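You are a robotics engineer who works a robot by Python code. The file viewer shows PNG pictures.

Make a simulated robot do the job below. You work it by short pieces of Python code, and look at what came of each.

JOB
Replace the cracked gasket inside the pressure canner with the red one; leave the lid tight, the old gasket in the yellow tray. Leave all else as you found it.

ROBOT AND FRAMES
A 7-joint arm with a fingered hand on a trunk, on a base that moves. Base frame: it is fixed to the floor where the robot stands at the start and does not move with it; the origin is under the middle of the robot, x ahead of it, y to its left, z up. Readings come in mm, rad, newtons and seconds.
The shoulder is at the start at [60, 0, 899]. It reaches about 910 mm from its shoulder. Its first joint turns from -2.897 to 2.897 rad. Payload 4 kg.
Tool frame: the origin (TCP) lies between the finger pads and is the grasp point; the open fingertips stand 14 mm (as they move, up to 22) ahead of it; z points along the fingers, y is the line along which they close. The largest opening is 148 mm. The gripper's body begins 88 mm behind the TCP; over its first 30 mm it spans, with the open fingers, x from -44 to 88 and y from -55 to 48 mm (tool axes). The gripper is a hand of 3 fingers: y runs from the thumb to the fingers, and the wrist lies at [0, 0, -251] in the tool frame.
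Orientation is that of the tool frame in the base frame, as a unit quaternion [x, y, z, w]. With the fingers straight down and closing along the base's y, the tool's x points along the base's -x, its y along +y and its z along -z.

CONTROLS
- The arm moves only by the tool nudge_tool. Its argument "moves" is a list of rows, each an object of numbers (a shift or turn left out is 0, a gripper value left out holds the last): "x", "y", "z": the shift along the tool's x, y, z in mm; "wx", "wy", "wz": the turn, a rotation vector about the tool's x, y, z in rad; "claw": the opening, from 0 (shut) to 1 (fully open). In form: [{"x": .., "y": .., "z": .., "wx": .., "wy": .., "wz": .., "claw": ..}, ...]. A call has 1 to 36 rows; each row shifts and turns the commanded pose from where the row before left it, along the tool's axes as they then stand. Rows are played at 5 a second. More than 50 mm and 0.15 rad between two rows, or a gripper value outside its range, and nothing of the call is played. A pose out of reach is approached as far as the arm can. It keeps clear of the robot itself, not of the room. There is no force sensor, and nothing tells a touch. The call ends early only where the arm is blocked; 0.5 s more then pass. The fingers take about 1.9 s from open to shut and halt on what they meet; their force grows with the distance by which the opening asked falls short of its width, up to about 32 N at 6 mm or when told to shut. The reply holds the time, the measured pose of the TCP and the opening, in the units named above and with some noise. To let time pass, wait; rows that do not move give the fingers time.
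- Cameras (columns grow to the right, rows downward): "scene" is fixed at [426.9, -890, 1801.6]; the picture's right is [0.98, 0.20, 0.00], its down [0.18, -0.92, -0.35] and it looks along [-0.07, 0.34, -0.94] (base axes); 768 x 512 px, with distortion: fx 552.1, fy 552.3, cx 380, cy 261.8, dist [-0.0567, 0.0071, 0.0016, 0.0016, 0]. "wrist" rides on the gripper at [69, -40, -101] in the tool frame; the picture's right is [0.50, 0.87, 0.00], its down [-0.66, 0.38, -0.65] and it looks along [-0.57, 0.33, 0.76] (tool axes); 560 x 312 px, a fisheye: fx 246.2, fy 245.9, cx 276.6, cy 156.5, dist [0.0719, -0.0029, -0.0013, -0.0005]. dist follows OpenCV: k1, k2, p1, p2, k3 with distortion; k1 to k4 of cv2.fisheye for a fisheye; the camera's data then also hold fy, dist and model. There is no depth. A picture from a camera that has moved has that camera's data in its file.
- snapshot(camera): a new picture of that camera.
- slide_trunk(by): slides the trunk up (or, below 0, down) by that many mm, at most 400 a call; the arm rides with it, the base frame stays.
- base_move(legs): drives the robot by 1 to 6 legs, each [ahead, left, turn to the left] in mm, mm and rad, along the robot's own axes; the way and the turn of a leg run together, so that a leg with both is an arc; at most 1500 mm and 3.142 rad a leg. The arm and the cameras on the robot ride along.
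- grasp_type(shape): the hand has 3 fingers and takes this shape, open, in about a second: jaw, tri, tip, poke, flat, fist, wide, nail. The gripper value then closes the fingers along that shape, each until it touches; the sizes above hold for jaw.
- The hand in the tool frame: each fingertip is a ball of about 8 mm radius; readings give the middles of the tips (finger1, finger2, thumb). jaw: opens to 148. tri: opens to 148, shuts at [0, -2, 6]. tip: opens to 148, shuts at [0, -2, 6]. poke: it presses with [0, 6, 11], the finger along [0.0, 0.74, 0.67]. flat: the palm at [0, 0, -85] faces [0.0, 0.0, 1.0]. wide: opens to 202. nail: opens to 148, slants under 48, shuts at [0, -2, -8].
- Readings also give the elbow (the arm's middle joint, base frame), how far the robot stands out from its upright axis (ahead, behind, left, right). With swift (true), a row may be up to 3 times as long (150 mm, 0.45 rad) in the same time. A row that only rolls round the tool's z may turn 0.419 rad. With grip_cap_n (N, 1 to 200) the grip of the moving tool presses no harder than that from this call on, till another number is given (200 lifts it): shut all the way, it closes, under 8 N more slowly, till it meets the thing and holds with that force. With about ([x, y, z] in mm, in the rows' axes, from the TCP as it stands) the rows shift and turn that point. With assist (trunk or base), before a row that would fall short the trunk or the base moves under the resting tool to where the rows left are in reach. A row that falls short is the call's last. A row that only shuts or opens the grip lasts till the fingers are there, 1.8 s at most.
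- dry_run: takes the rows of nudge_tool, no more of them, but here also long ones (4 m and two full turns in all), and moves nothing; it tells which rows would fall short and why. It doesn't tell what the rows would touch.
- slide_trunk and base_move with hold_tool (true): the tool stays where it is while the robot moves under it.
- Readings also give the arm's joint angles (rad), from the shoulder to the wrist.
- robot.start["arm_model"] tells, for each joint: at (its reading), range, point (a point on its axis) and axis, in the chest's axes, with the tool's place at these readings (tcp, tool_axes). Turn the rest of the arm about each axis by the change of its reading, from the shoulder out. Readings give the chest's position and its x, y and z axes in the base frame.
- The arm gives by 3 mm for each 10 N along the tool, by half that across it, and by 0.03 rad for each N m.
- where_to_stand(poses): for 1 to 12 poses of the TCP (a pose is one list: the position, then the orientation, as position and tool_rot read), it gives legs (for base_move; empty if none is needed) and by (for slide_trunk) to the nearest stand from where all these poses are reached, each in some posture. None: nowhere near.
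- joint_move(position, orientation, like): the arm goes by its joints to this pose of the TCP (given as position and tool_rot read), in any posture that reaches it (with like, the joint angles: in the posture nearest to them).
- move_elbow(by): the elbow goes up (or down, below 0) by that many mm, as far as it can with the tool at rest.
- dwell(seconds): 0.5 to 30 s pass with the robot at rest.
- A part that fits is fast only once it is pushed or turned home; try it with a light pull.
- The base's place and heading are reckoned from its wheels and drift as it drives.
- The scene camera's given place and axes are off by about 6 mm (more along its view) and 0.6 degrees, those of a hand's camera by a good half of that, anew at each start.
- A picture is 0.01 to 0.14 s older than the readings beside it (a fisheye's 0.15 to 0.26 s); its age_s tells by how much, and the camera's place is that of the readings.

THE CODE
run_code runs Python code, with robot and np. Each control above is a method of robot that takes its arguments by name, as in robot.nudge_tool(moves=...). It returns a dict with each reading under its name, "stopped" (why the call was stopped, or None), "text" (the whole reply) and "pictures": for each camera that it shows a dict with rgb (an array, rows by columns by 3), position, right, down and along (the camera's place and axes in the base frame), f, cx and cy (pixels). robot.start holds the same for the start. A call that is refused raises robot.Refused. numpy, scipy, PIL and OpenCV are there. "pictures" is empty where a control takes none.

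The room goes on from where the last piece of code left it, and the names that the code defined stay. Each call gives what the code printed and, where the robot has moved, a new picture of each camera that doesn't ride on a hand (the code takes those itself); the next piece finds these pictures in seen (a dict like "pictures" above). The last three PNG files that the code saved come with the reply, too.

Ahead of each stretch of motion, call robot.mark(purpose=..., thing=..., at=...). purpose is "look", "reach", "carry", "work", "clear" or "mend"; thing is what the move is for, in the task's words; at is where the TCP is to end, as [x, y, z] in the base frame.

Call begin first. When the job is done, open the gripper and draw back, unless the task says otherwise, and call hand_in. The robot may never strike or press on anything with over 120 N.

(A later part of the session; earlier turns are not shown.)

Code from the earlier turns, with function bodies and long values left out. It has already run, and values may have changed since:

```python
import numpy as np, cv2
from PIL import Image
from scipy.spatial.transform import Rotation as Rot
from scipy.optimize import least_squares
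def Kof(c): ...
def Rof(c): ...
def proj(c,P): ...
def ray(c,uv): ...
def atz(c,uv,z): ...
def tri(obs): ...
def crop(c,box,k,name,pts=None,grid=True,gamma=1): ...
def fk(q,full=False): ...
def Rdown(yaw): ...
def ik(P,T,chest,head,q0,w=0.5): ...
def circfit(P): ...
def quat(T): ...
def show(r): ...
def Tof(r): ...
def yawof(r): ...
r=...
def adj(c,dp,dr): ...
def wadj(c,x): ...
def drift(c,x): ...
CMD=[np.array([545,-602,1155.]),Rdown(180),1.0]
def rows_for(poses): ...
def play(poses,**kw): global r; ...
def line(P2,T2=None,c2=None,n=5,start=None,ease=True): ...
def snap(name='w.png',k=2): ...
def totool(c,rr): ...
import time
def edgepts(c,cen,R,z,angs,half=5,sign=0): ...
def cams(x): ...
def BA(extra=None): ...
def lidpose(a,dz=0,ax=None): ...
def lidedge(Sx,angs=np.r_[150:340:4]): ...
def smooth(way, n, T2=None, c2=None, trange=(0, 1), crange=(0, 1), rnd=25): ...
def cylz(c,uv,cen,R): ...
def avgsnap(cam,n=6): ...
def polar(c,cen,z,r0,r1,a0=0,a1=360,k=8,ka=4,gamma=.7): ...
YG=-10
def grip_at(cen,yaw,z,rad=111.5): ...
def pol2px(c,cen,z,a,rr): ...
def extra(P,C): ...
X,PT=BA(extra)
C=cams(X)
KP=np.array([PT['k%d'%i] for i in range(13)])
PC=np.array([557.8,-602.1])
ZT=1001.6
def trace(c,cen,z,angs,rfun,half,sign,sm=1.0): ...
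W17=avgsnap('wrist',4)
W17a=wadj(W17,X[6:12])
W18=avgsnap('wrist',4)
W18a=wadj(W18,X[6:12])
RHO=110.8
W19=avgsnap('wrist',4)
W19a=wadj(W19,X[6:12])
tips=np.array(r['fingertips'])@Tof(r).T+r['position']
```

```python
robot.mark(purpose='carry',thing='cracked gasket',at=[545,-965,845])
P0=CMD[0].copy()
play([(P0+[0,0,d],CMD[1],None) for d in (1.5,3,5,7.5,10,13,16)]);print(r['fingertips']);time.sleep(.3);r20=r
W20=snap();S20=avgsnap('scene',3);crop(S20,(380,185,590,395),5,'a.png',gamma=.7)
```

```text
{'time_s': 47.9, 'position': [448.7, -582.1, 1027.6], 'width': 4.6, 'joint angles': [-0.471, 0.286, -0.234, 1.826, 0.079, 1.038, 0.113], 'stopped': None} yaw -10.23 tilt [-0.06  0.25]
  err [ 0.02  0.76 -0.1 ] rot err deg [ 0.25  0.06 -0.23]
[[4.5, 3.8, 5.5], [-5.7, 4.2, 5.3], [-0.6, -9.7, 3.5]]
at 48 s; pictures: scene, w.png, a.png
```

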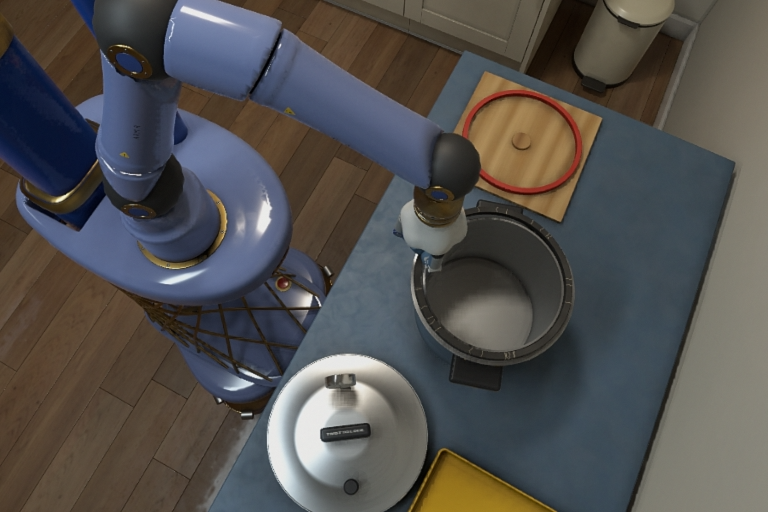

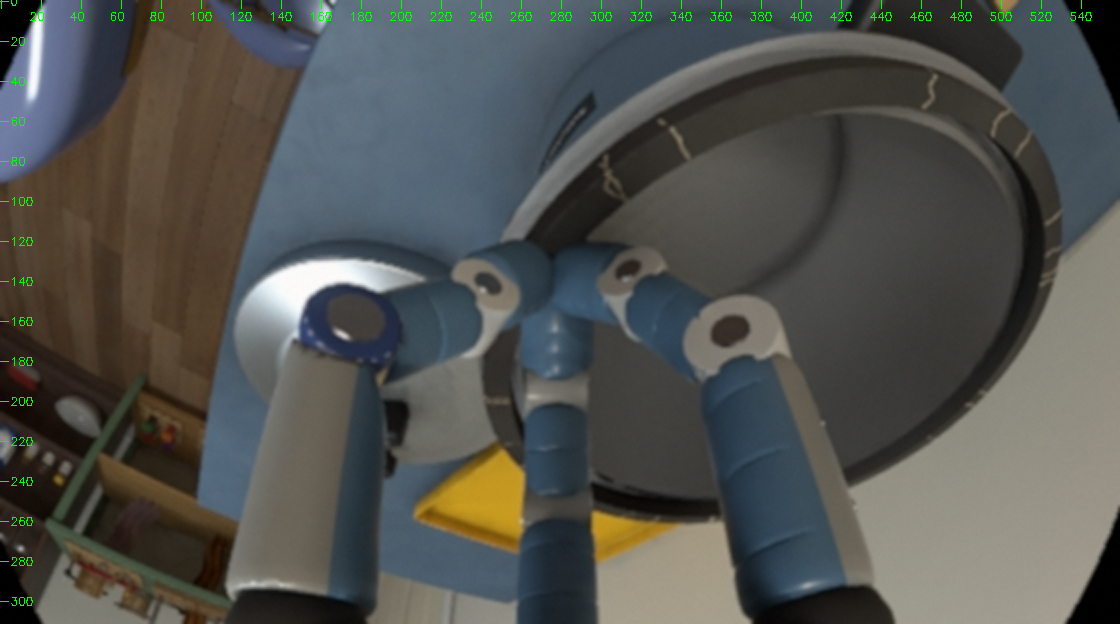

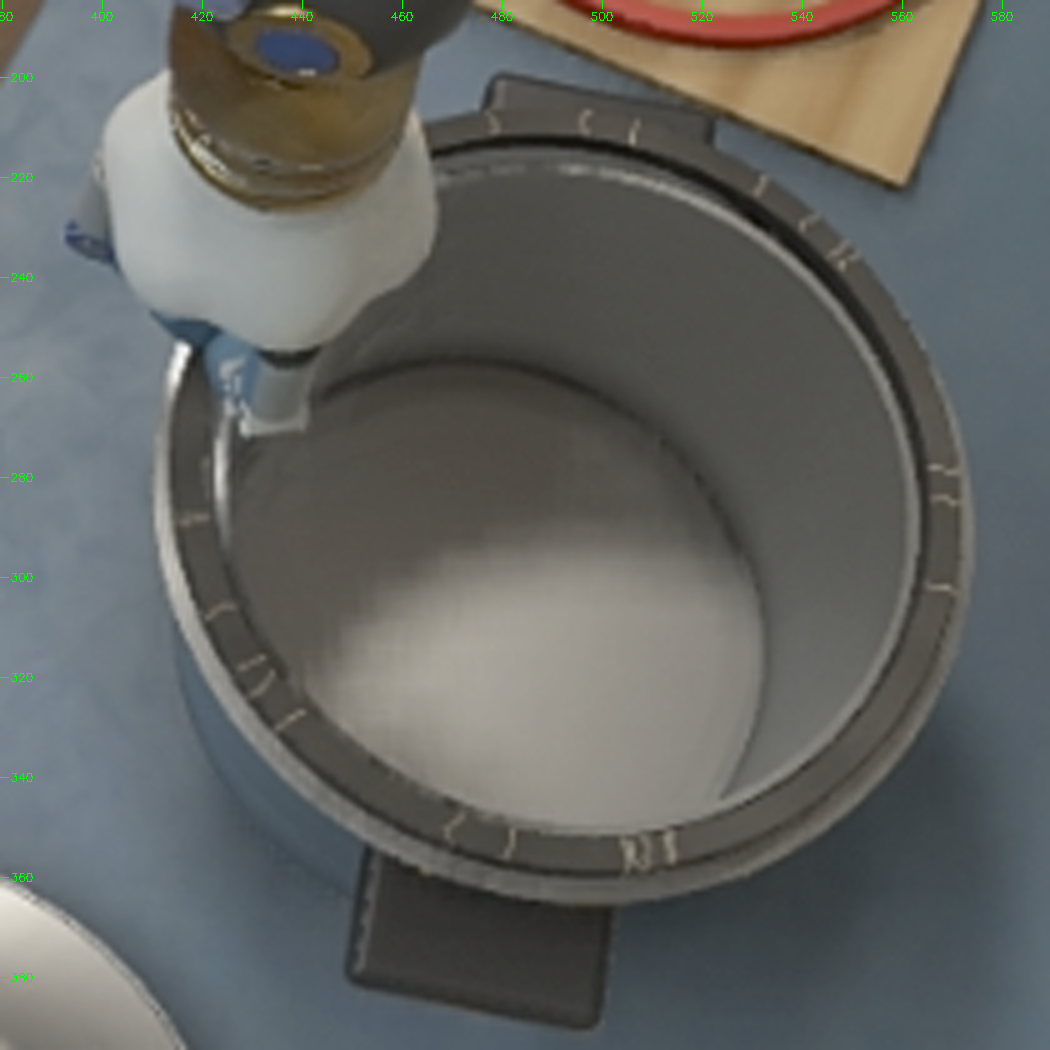

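```python
W20=avgsnap('wrist',4);W20a=wadj(W20,X[6:12]);S20a=dict(C['S']);S20a['rgb']=S20['rgb']
Image.fromarray(np.vstack([polar(W20a,PC,ZT+6,100,132,k=12),polar(S20a,PC,ZT+6,100,132,k=12)])).save('a.png')
crop(W20,(210,40,390,230),6,'b.png',gamma=.6)
```

```text
at 48 s; pictures: a.png, b.png
```

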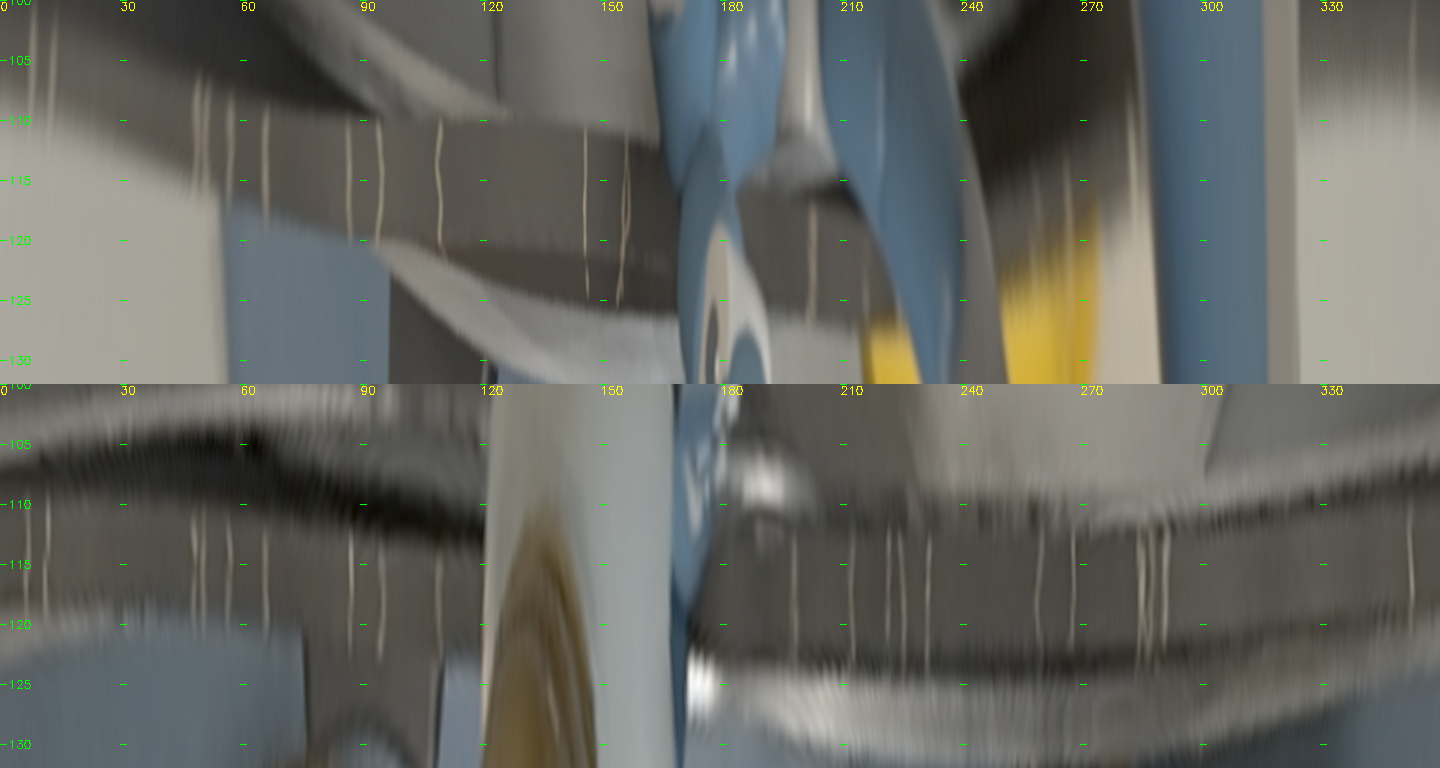

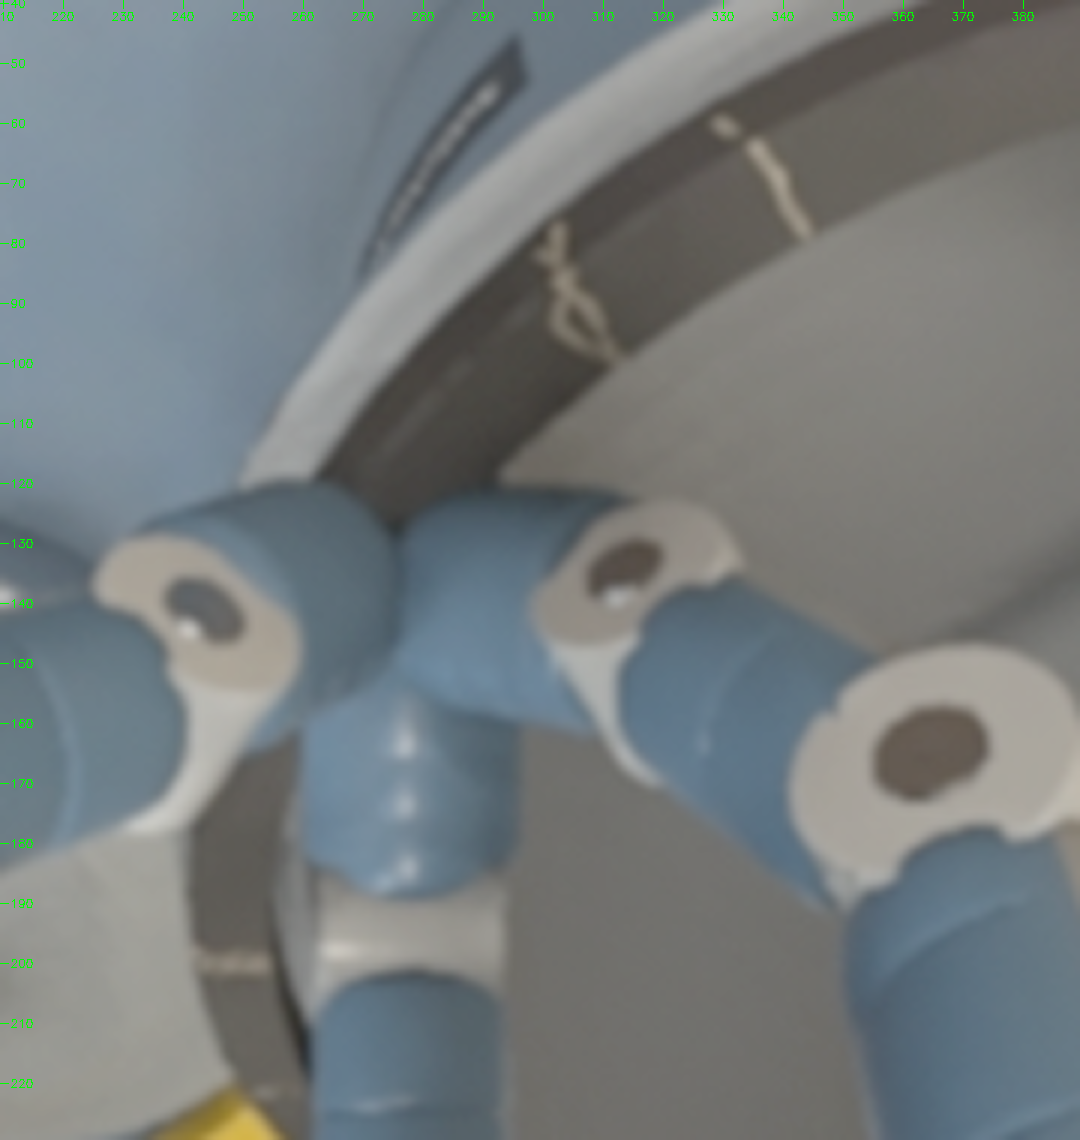

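```python
wc={0:(33,105),1:(52,106),2:(231,112.8),3:(266,113.5),4:(348,114.5),5:(380,115),6:(439,115.3),7:(585,115.8),8:(625,116.5),9:(812,121.5),11:(1067,117.5),12:(1134,112.5)}
sc={0:(28,114),1:(46,114),2:(231,115),3:(266,116),4:(351,117.3),5:(382,117.8),9:(795,117.8),10:(1038,117.5),11:(1073,117.3),12:(1165,117)}
ow={i:pol2px(W20a,PC,ZT+6,x/4,rr) for i,(x,rr) in wc.items() if i not in(12,)};os_={i:pol2px(S20a,PC,ZT+6,x/4,rr) for i,(x,rr) in sc.items()}
cen=np.r_[PC,ZT]
def f(x):
    Q=Rot.from_rotvec(x[3:]).apply(KP-cen)+cen+x[:3]
    return np.r_[np.concatenate([proj(W20a,Q[i])[0]-uv for i,uv in ow.items()]),np.concatenate([proj(S20a,Q[i])[0]-uv for i,uv in os_.items()])]
o=least_squares(f,np.zeros(6),x_scale=[1,1,1,.01,.01,.01]);print(o.x[:3],np.degrees(o.x[3:]),np.sqrt(np.mean(o.fun**2)))
for a in (170,80,350,260):
    v=117*np.array([np.cos(np.radians(a)),np.sin(np.radians(a)),0]);print(a,Rot.from_rotvec(o.x[3:]).apply(v)+o.x[:3]-v)
```

```text
[-2.99 -2.4   6.81] [ 0.79  2.49 -0.1 ] 0.8917613035744193
170 [-2.84 -2.24 12.1 ]
80 [-2.78 -2.44  7.5 ]
350 [-3.14 -2.56  1.52]
260 [-3.2  -2.36  6.11]
at 48 s; pictures: none, as the robot has not moved
```

```python
robot.mark(purpose='mend',thing='cracked gasket: set back on the rim',at=(P0+[1,1,4]).tolist())
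play([(P0+d,CMD[1],c_) for d,c_ in (([0,0,13],None),([.5,.5,9],None),([1,1,6],None),([1,1,4],None),([1,1,4],0.2))],grip_cap_n=200)
robot.mark(purpose='reach',thing='cracked gasket: grip from inside',at=[PC[0],PC[1],995])
play(smooth([P0+[1,1,35],(PC[0],PC[1],1050)],8,rnd=18))
r=robot.grasp_type(shape='wide');print(r['text']);r21=r;CMD[2]=1.0
time.sleep(.3);W21=avgsnap('wrist',3);crop(W21,(0,0,560,312),2,'w.png')
S21=avgsnap('scene',3);crop(S21,(380,160,610,395),5,'a.png',gamma=.7)
```

```text
{'time_s': 49.8, 'position': [449.1, -581.9, 1015.7], 'width': 29.7, 'joint angles': [-0.471, 0.305, -0.23, 1.838, 0.084, 1.009, 0.113], 'stopped': None} yaw -10.23 tilt [-0.06  0.25]
  err [-0.58 -0.04  0.  ] rot err deg [ 0.25  0.06 -0.23]
{'time_s': 51.8, 'position': [554.8, -602.4, 1049.6], 'width': 29.5, 'joint angles': [-0.375, 0.583, -0.216, 1.293, 0.126, 1.281, 0.065], 'stopped': None} yaw -10.23 tilt [-0.15  0.18]
  err [-3.  -0.3 -0.4] rot err deg [ 0.18  0.15 -0.23]
time_s: 52.7
position: [555.3, -602.5, 1049.3]
tool_rot: [0.767, 0.641, 0.001, -0.002]
width: 162.8
shape: wide
fingertips: [[95.2, 53.9, -11.4], [-95.1, 54.4, -11.5], [0.3, -100.8, -5.6]]
joint angles: [-0.375, 0.583, -0.216, 1.293, 0.126, 1.279, 0.065]
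elbow: [239.9, -569.5, 1361.7]
trunk travel left (down, up): [-533.0, 57.0]
robot x, y, heading: [-36.3, -565.4, -0.272]
stands out: [654.0, 293.0, 334.0, 269.0]
chest position: [-35.0, -568.5, 1098.3]
chest axes: [[0.9635, -0.2676, -0.0001], [0.2676, 0.9635, -0.0001], [0.0001, 0.0001, 1.0]]
at 53 s; pictures: scene, w.png, a.png
```

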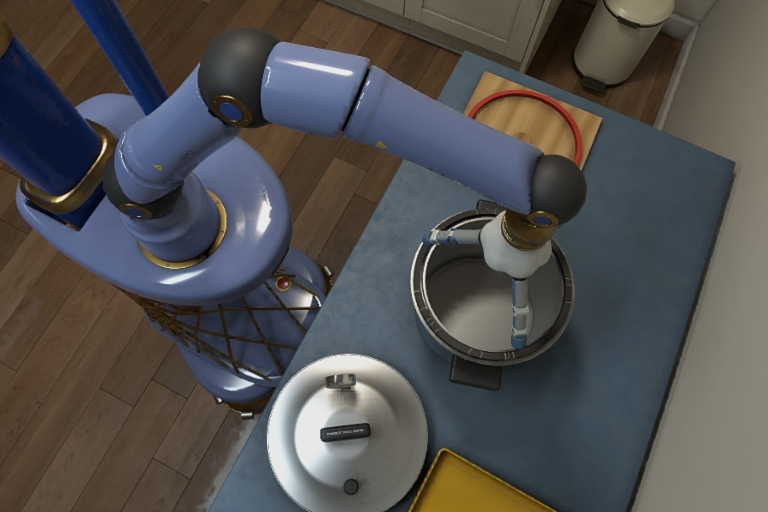

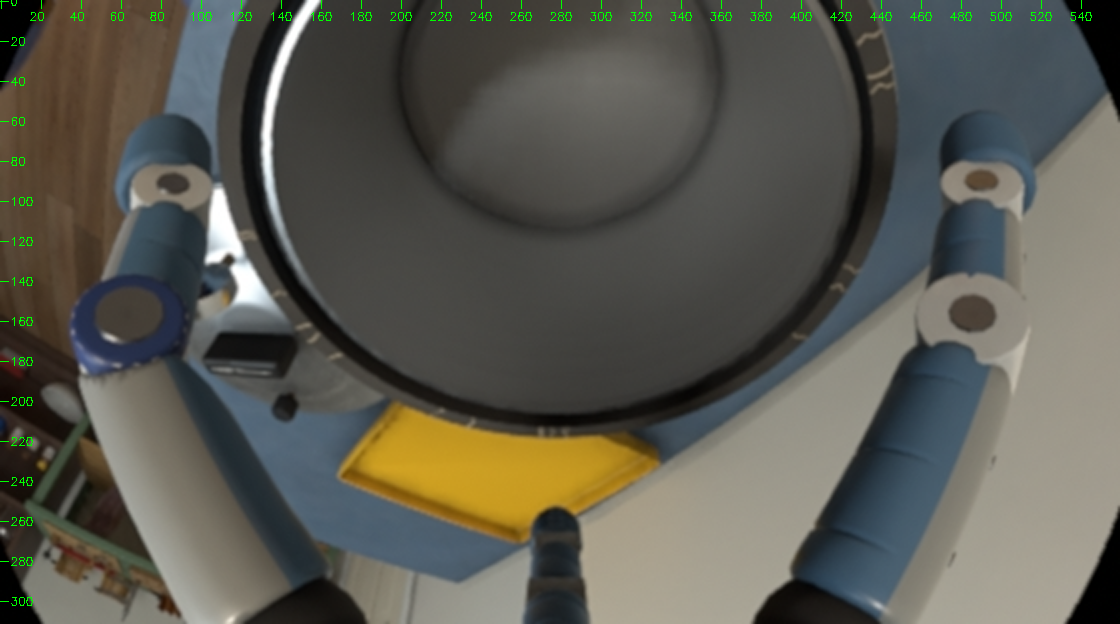

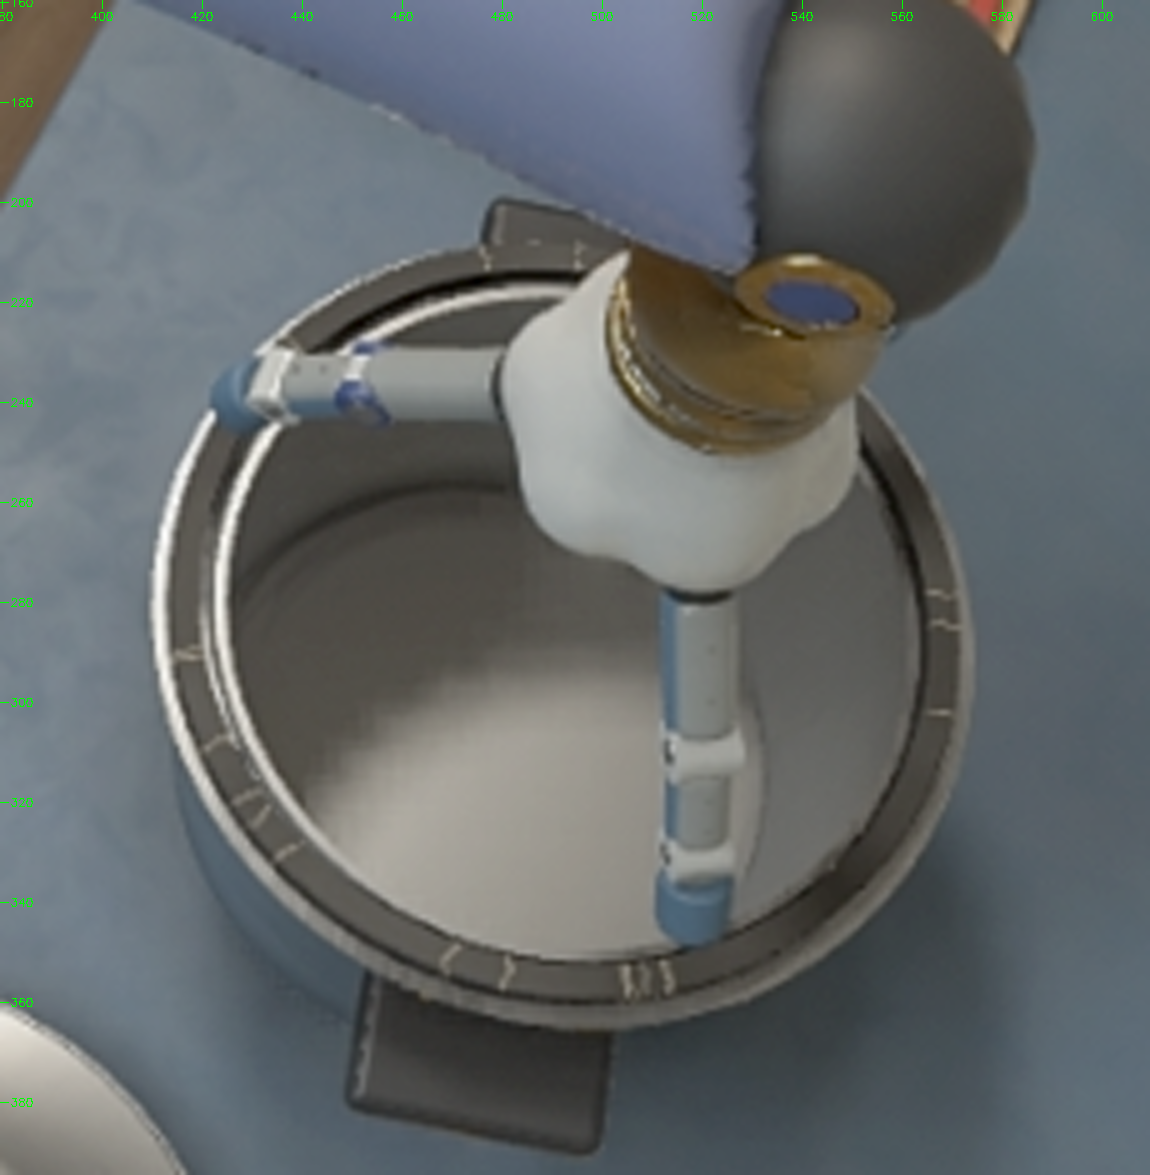

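```python
PA=np.array([558.6,-602.2])
def tipsof(r): return np.array(r['fingertips'])@Tof(r).T+r['position']
def rep(cen):
    t=tipsof(r);print('tips tool',r['fingertips'],'r',np.hypot(*np.array(r['fingertips'])[:,:2].T),'\n z',t[:,2],'rad',np.hypot(*(t[:,:2]-cen).T))
play(line((PA[0]+1,PA[1],1014),None,0.90,n=5));rep(PA);time.sleep(.3);r22=r
W22=avgsnap('wrist',3);crop(W22,(0,0,560,312),2,'w.png');W22a=wadj(W22,X[6:12])
Image.fromarray(np.vstack([polar(W22a,PC,ZT,96,132,k=12),polar(W22a,PC,ZT-8,96,132,k=12)])).save('a.png')
```

```text
{'time_s': 54.4, 'position': [557.3, -602.2, 1012.3], 'width': 182.0, 'joint angles': [-0.372, 0.616, -0.209, 1.354, 0.131, 1.187, 0.059], 'stopped': None} yaw -10.23 tilt [-0.06  0.25]
  err [-2.3  0.  -1.7] rot err deg [ 0.25  0.06 -0.23]
tips tool [[85.3, 50.7, -5.0], [-85.1, 49.0, -4.9], [0.5, -99.9, -5.3]] r [99.23 98.2  99.9 ] 
 z [1017.56 1016.76 1017.78] rad [ 98.37  97.79 101.17]
at 54 s; pictures: scene, w.png, a.png
```

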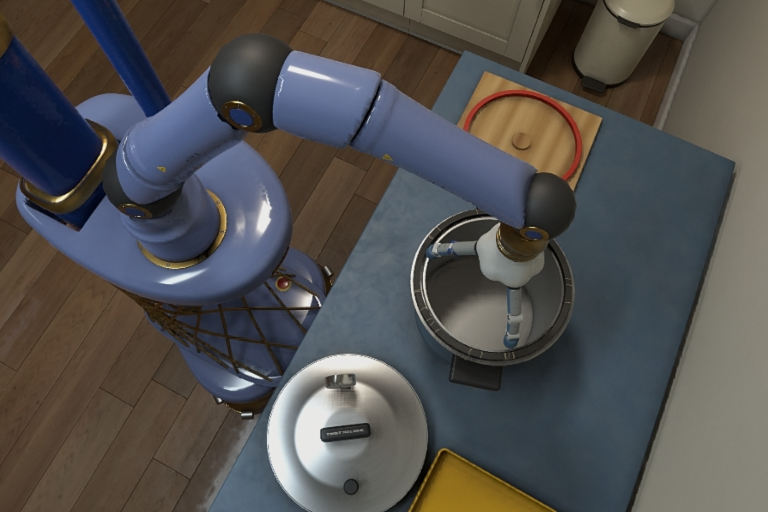

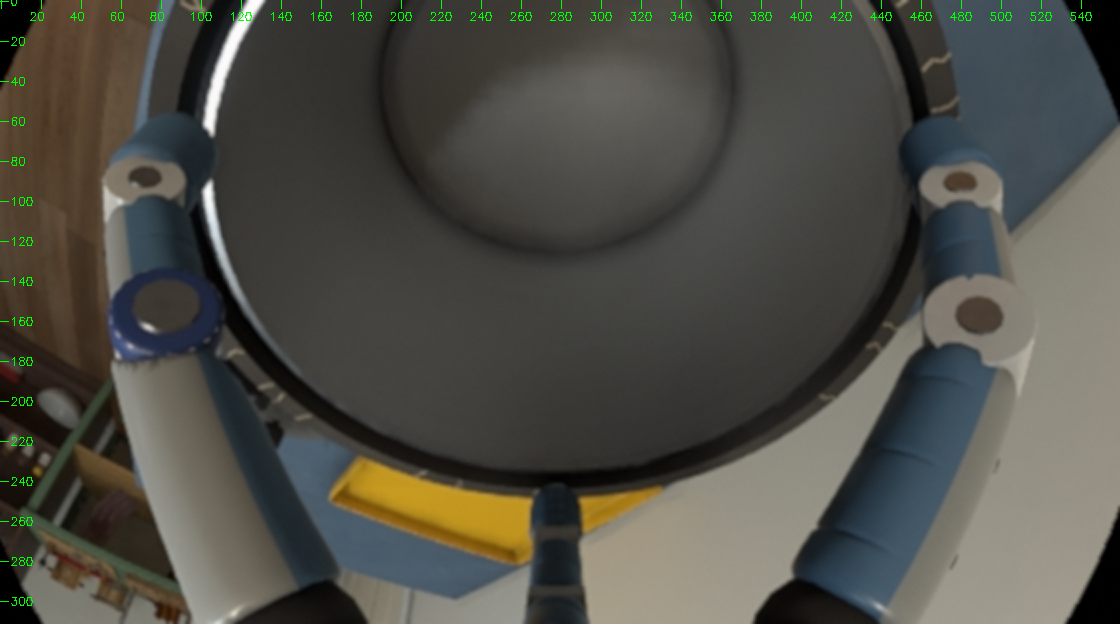

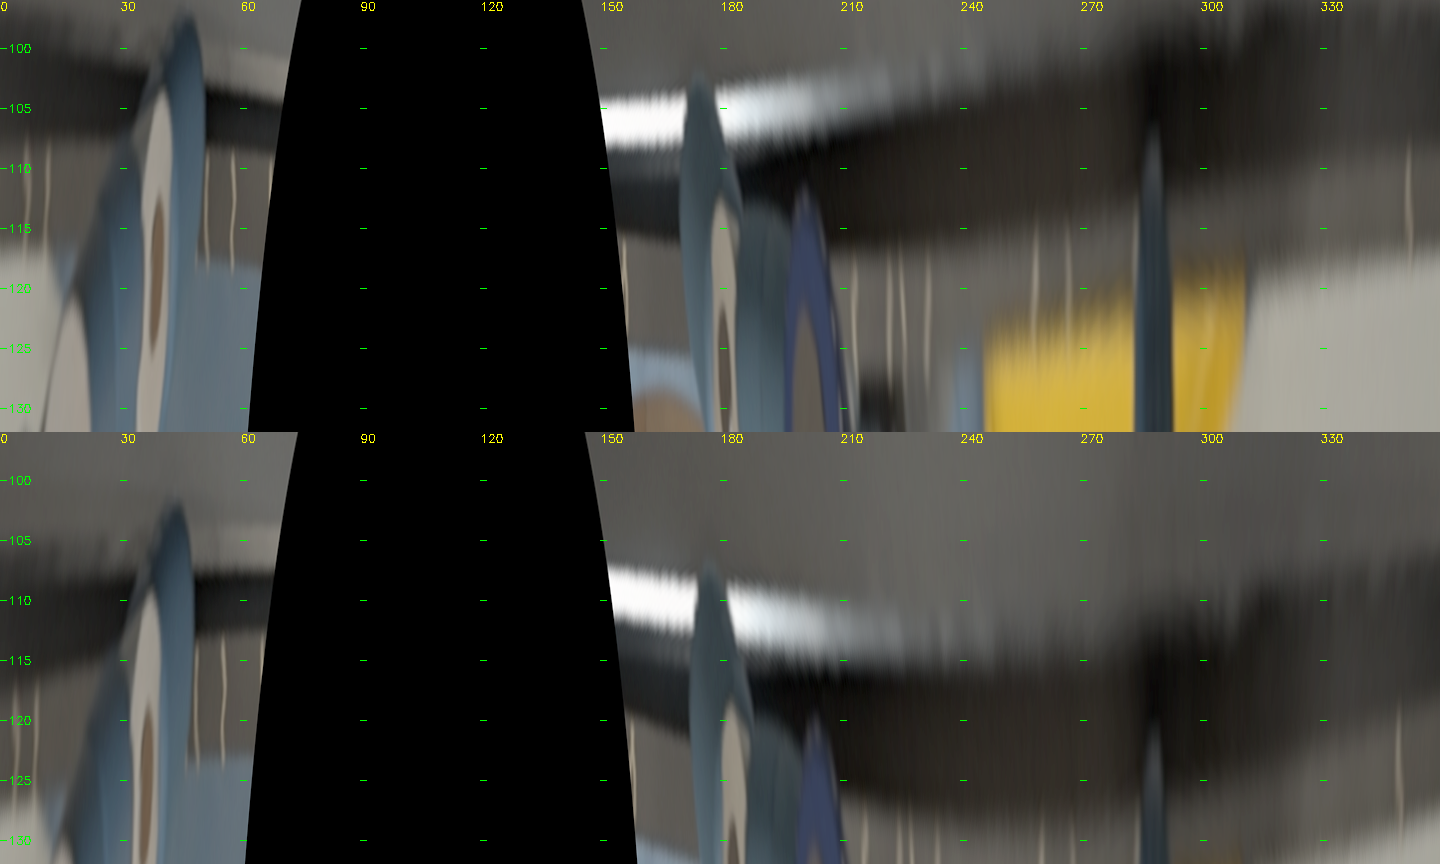

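```python
pt=proj(W22a,tipsof(r22));print(pt)
ims=[]
for (u,v) in pt:
    u0=int(u)-35;v0=int(v)-35;crop(W22,(u0,v0,u0+70,v0+70),6,'t.png',pts=[(u,v)],gamma=.6);ims.append(np.array(Image.open('t.png')))
Image.fromarray(np.hstack(ims)).save('a.png')
import os;os.remove('t.png')
e1=trace(W22a,PC,ZT-8,np.arange(52,68,2),lambda a:104,2.5,1)
e2=trace(W22a,PC,ZT-8,np.r_[152:168:2,186:236:3],lambda a:107.3+(a-155)*0.06,3,1)
E_=np.r_[e1,e2]
for z in (992,994,996,998,1000): print(z,circfit(atz(W22a,E_,z)))
# pot floor edge
e3=trace(W22a,PC,822,np.arange(0,360,6),lambda a:106,10,-1)
Image.fromarray(polar(W22a,PC,822,85,125,k=8)).save('b.png')
```

```text
[[468.29  83.09]
 [280.84 251.27]
 [ 95.24  77.97]]
992 (array([ 556.59, -606.64]), np.float64(108.95520067088619), np.float64(0.11113289644337772))
994 (array([ 556.08, -605.27]), np.float64(107.13180163900702), np.float64(0.1092730529982211))
996 (array([ 555.57, -603.89]), np.float64(105.3084026071355), np.float64(0.10741320955304863))
998 (array([ 555.07, -602.52]), np.float64(103.48500357525941), np.float64(0.10555336610789062))
1000 (array([ 554.56, -601.15]), np.float64(101.66160454338477), np.float64(0.10369352266271416))
at 54 s; pictures: a.png, b.png
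```

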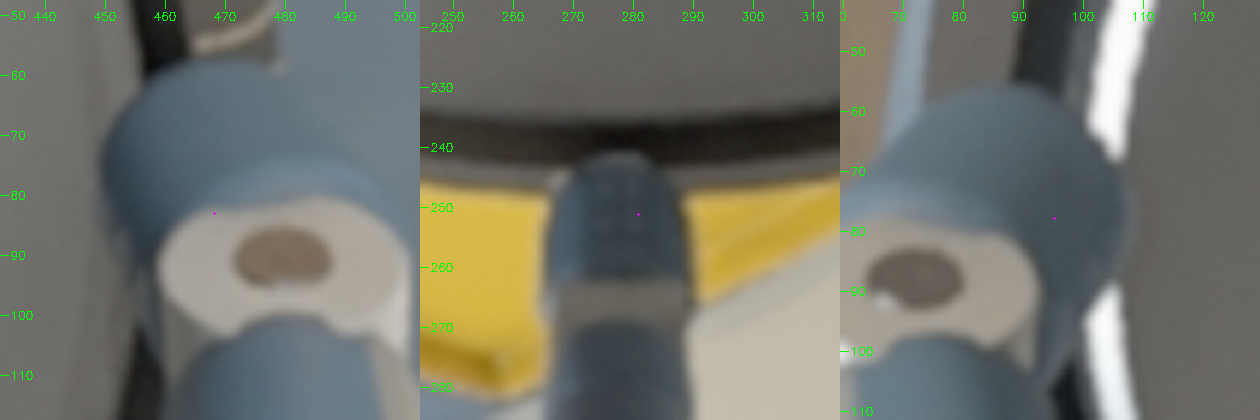

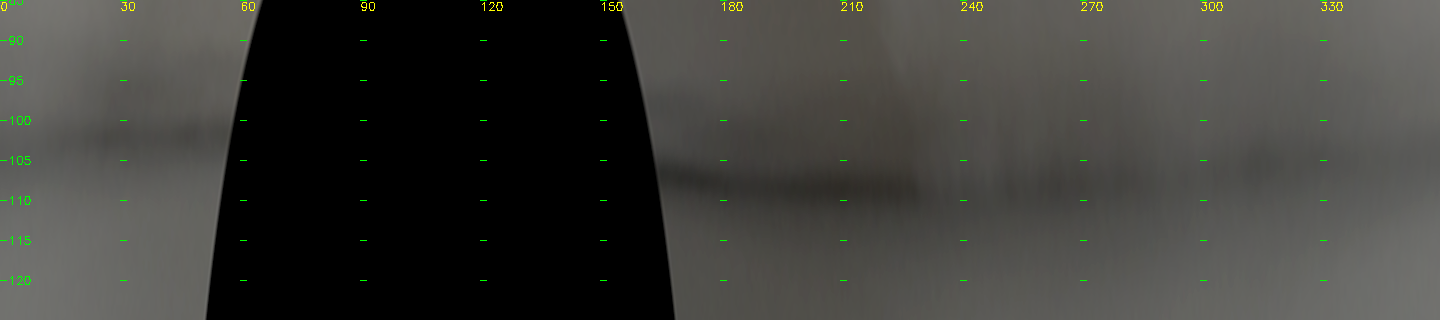

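```python
xy=np.array([559.3,-603.2])
play([(np.r_[xy,z],CMD[1],c_) for z,c_ in ((1010,0.90),(1006,0.90),(1004,0.90),(1002.5,0.92),(1001,0.94),(1001,0.94),(999,0.94),(997,0.94))]);rep(PA);time.sleep(.3);r23=r
W23=avgsnap('wrist',3);crop(W23,(0,0,560,312),2,'w.png',gamma=.7)
S23=avgsnap('scene',3);crop(S23,(390,185,600,395),5,'a.png',gamma=.7)
```

```text
{'time_s': 56.4, 'position': [557.4, -603.4, 999.2], 'width': 191.4, 'joint angles': [-0.365, 0.628, -0.202, 1.379, 0.141, 1.141, 0.049], 'stopped': None} yaw -10.30 tilt [0.29 0.54]
  err [-1.9 -0.2  2.2] rot err deg [ 0.54 -0.29 -0.3 ]
tips tool [[90.6, 51.8, -7.7], [-88.4, 53.3, -6.9], [-0.1, -102.3, -8.3]] r [104.36 103.23 102.3 ] 
 z [1008.   1005.37 1007.16] rad [102.59 103.98 103.31]
at 56 s; pictures: scene, w.png, a.png
```

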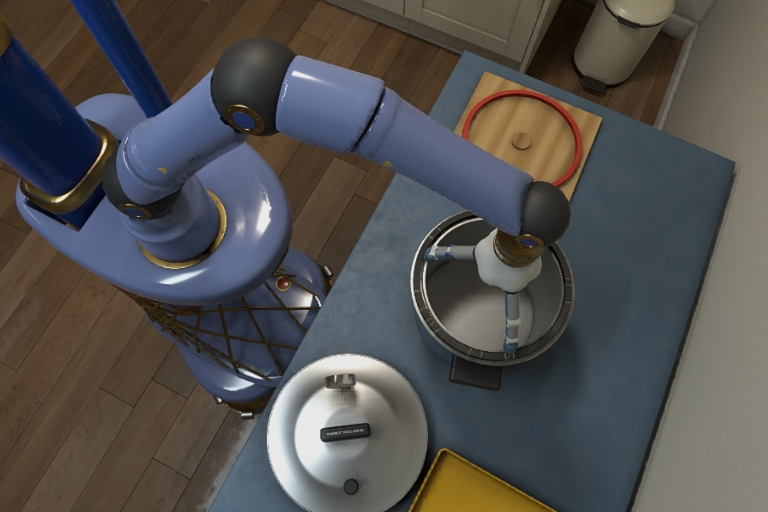

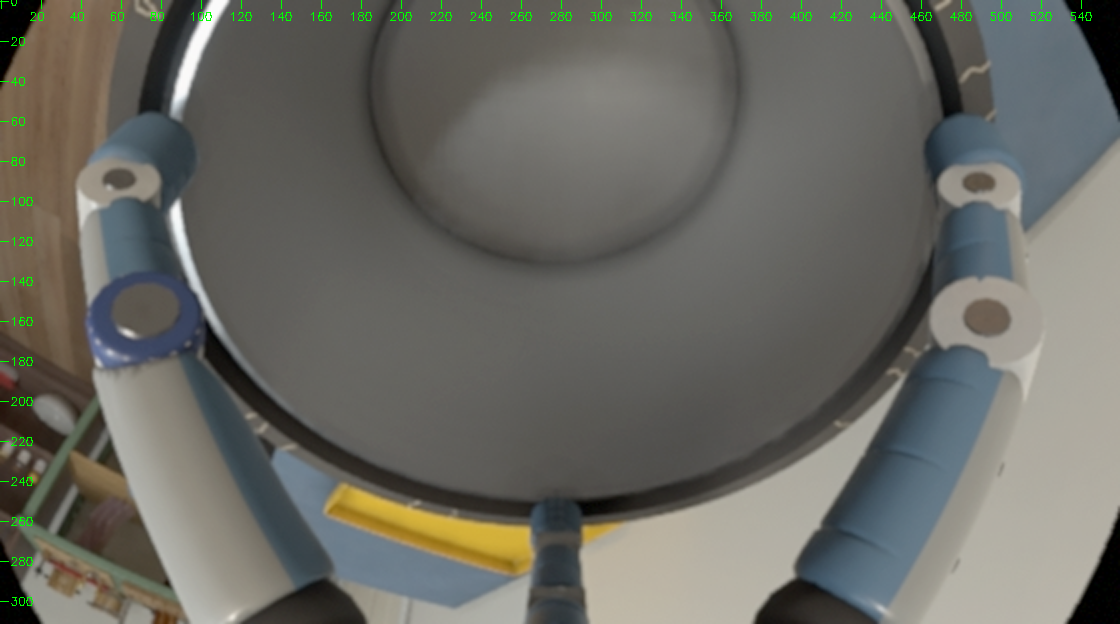

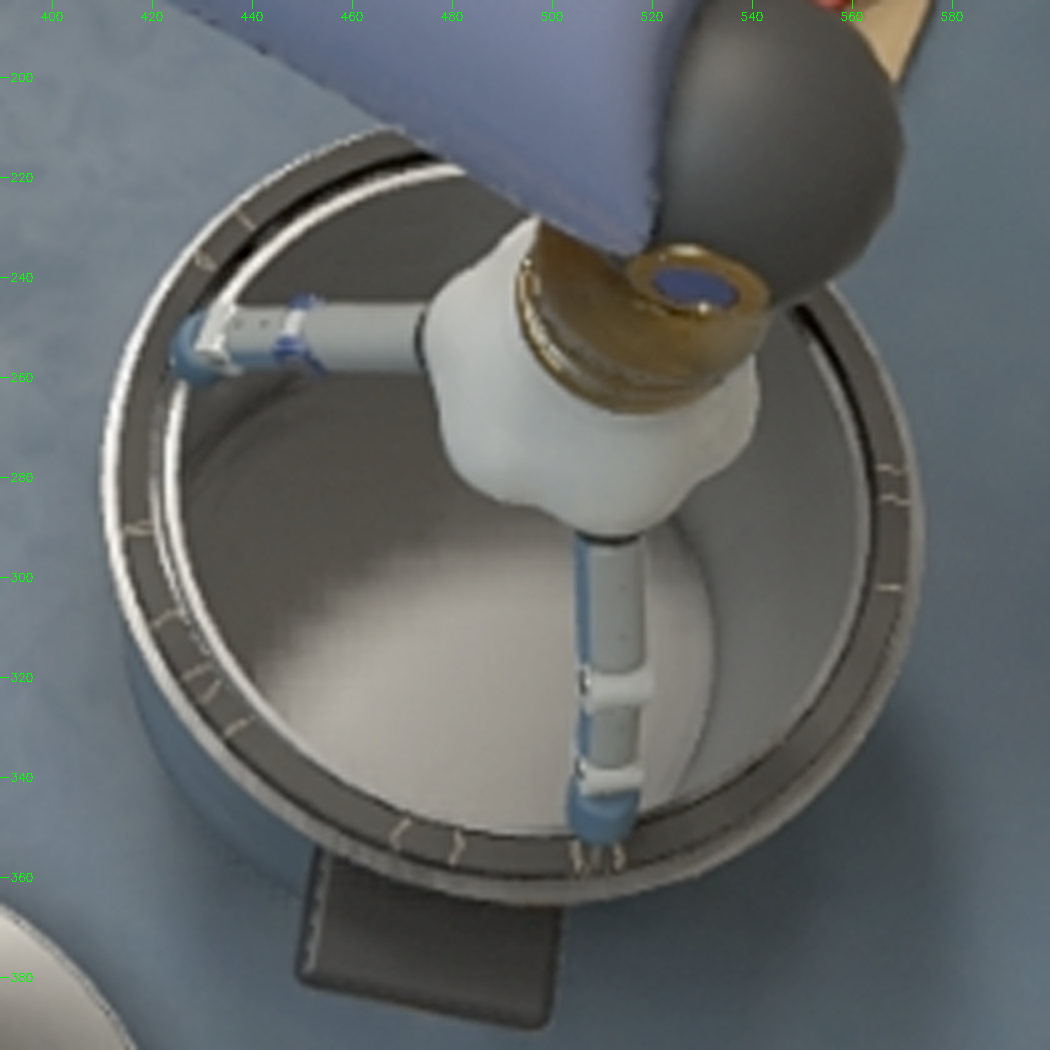

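```python
robot.mark(purpose='reach',thing='cracked gasket: spread grip',at=[xy[0],xy[1],998])
play([(np.r_[xy,z],CMD[1],c_) for z,c_ in ((998.3,0.94),(997.8,0.965),(997,0.985),(996.5,1.0),(996.5,1.0),(996.5,1.0))]);rep(PA);time.sleep(.3);r24=r
W24=avgsnap('wrist',3);crop(W24,(0,0,560,312),2,'w.png',gamma=.7)
S24=avgsnap('scene',3);crop(S24,(390,185,600,395),5,'a.png',gamma=.7)
```

```text
{'time_s': 59.7, 'position': [557.7, -603.3, 999.3], 'width': 199.0, 'joint angles': [-0.365, 0.623, -0.204, 1.389, 0.141, 1.129, 0.051], 'stopped': None} yaw -10.47 tilt [0.78 0.5 ]
  err [-1.6 -0.1  2.8] rot err deg [ 0.5  -0.78 -0.46]
tips tool [[90.2, 52.3, -5.7], [-89.5, 50.9, -5.8], [0.0, -105.2, -11.8]] r [104.27 102.96 105.2 ] 
 z [1006.61 1004.71 1009.86] rad [102.74 103.73 106.03]
at 60 s; pictures: scene, w.png, a.png
```

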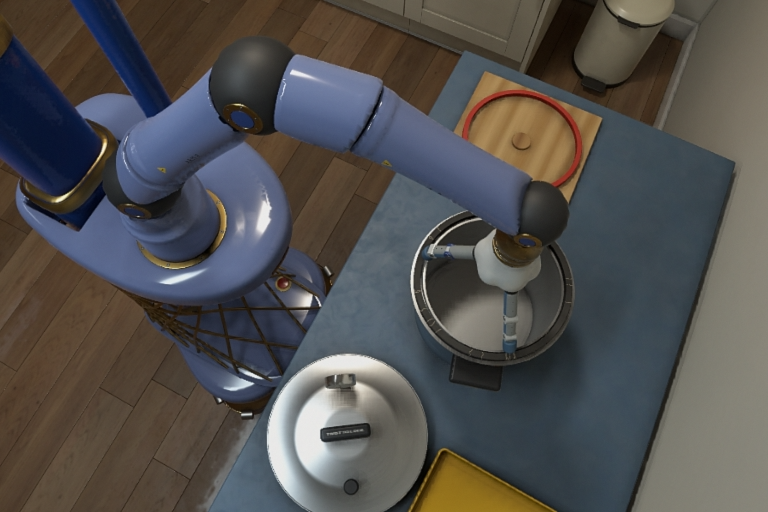

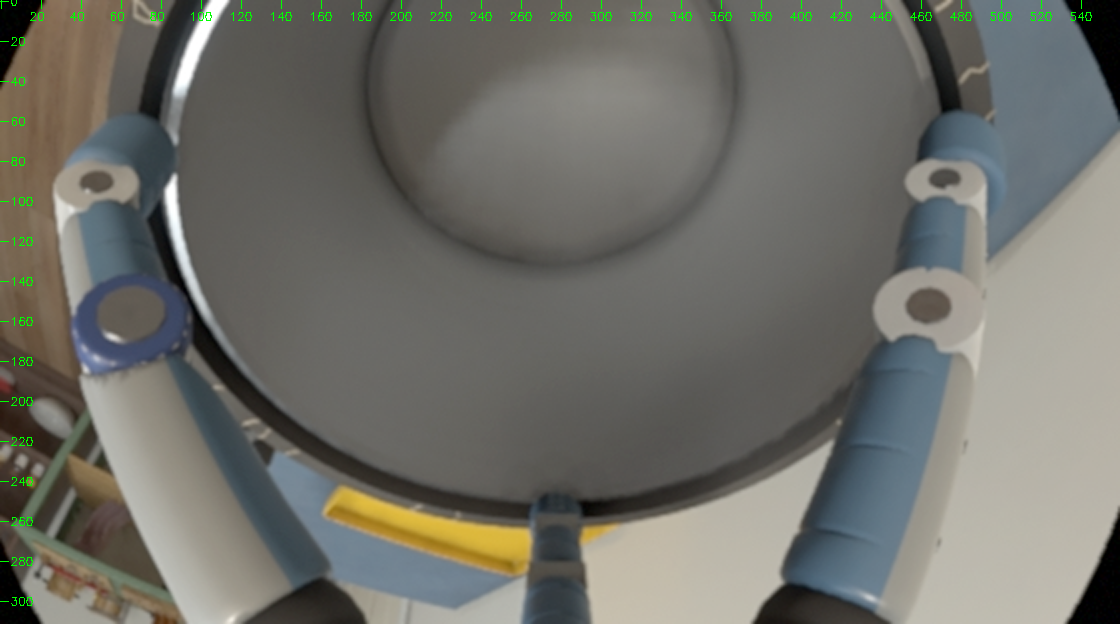

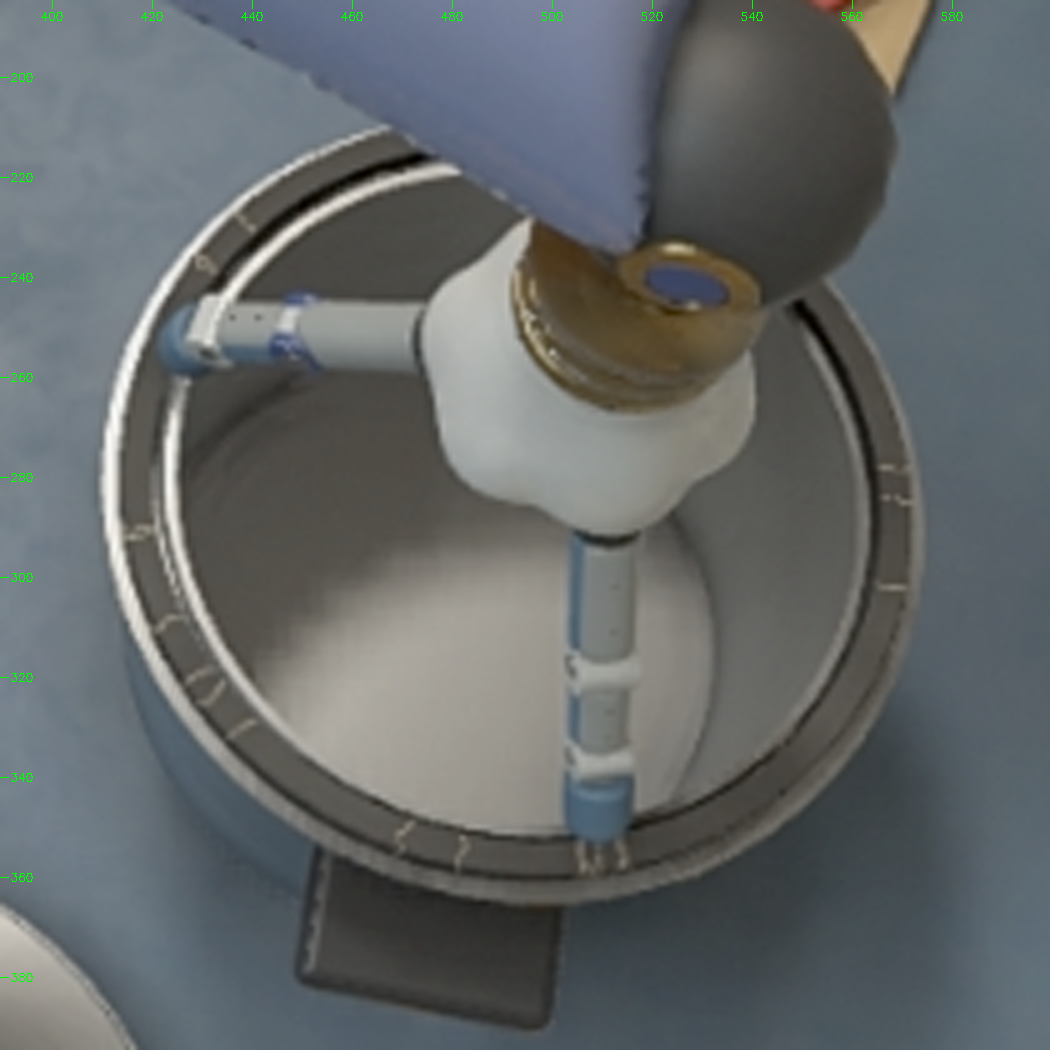

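```python
robot.mark(purpose='carry',thing='cracked gasket',at=[622,-1028,830])
play([(np.r_[xy,z],CMD[1],None) for z in (998,1000,1002.5,1005.5,1009,1012.5,1015)]);rep(PA);time.sleep(.3);r25=r
W25=avgsnap('wrist',3);crop(W25,(0,0,560,312),2,'w.png',gamma=.7)
S25=avgsnap('scene',3);crop(S25,(390,185,600,395),5,'a.png',gamma=.7)
```

```text
{'time_s': 61.4, 'position': [558.4, -603.3, 1014.0], 'width': 201.9, 'joint angles': [-0.37, 0.614, -0.206, 1.351, 0.126, 1.187, 0.054], 'stopped': None} yaw -9.98 tilt [ 0.07 -0.09]
  err [-0.9 -0.1 -1. ] rot err deg [-0.09 -0.07  0.02]
tips tool [[91.9, 52.7, -8.6], [-93.9, 54.6, -10.7], [0.4, -110.0, -14.3]] r [105.94 108.62 110.  ] 
 z [1022.56 1024.9  1028.13] rad [104.97 109.56 110.03]
at 61 s; pictures: scene, w.png, a.png
```

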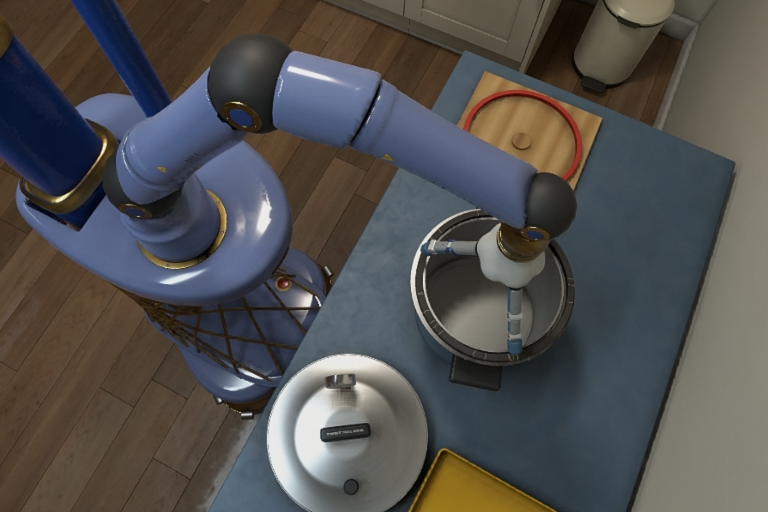

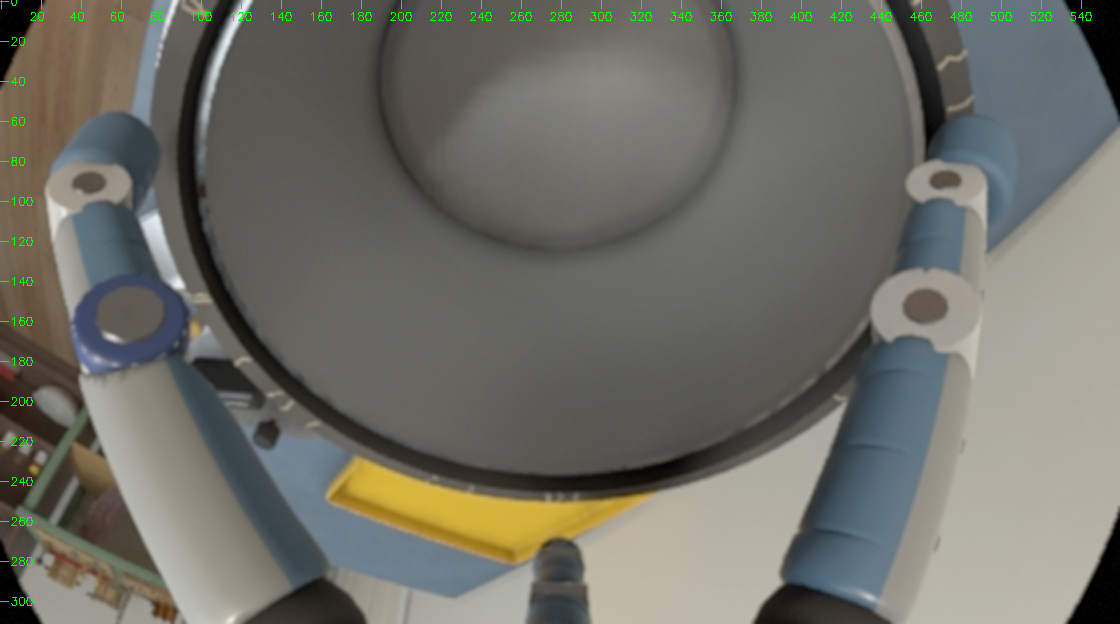

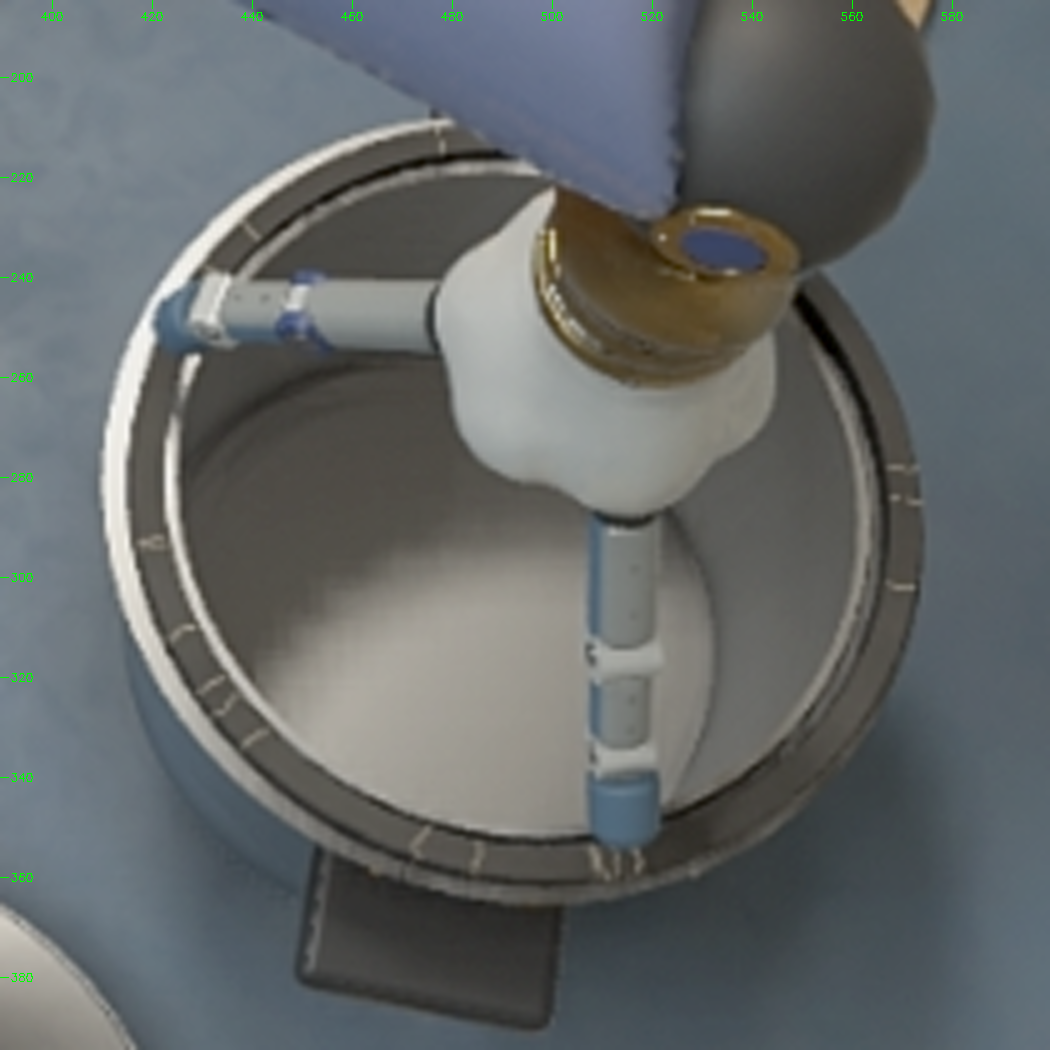

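```python
W25a=wadj(W25,X[6:12]);S25a=dict(C['S']);S25a['rgb']=S25['rgb']
Image.fromarray(np.vstack([polar(W25a,PC,ZT,98,132,k=10),polar(W25a,PC,ZT-7,98,132,k=10),polar(S25a,PC,ZT,98,132,k=10)])).save('a.png')
ims=[]
for Wx in (W22,W23,W24,W25):
    row=[]
    for box in ((20,40,130,130),(430,40,540,130),(223,210,333,300)):
        crop(Wx,box,4,'t.png',gamma=.55);row.append(np.array(Image.open('t.png')))
    ims.append(np.hstack(row))
os.remove('t.png');Image.fromarray(np.vstack(ims)).save('b.png')
```

```text
at 61 s; pictures: a.png, b.png
```

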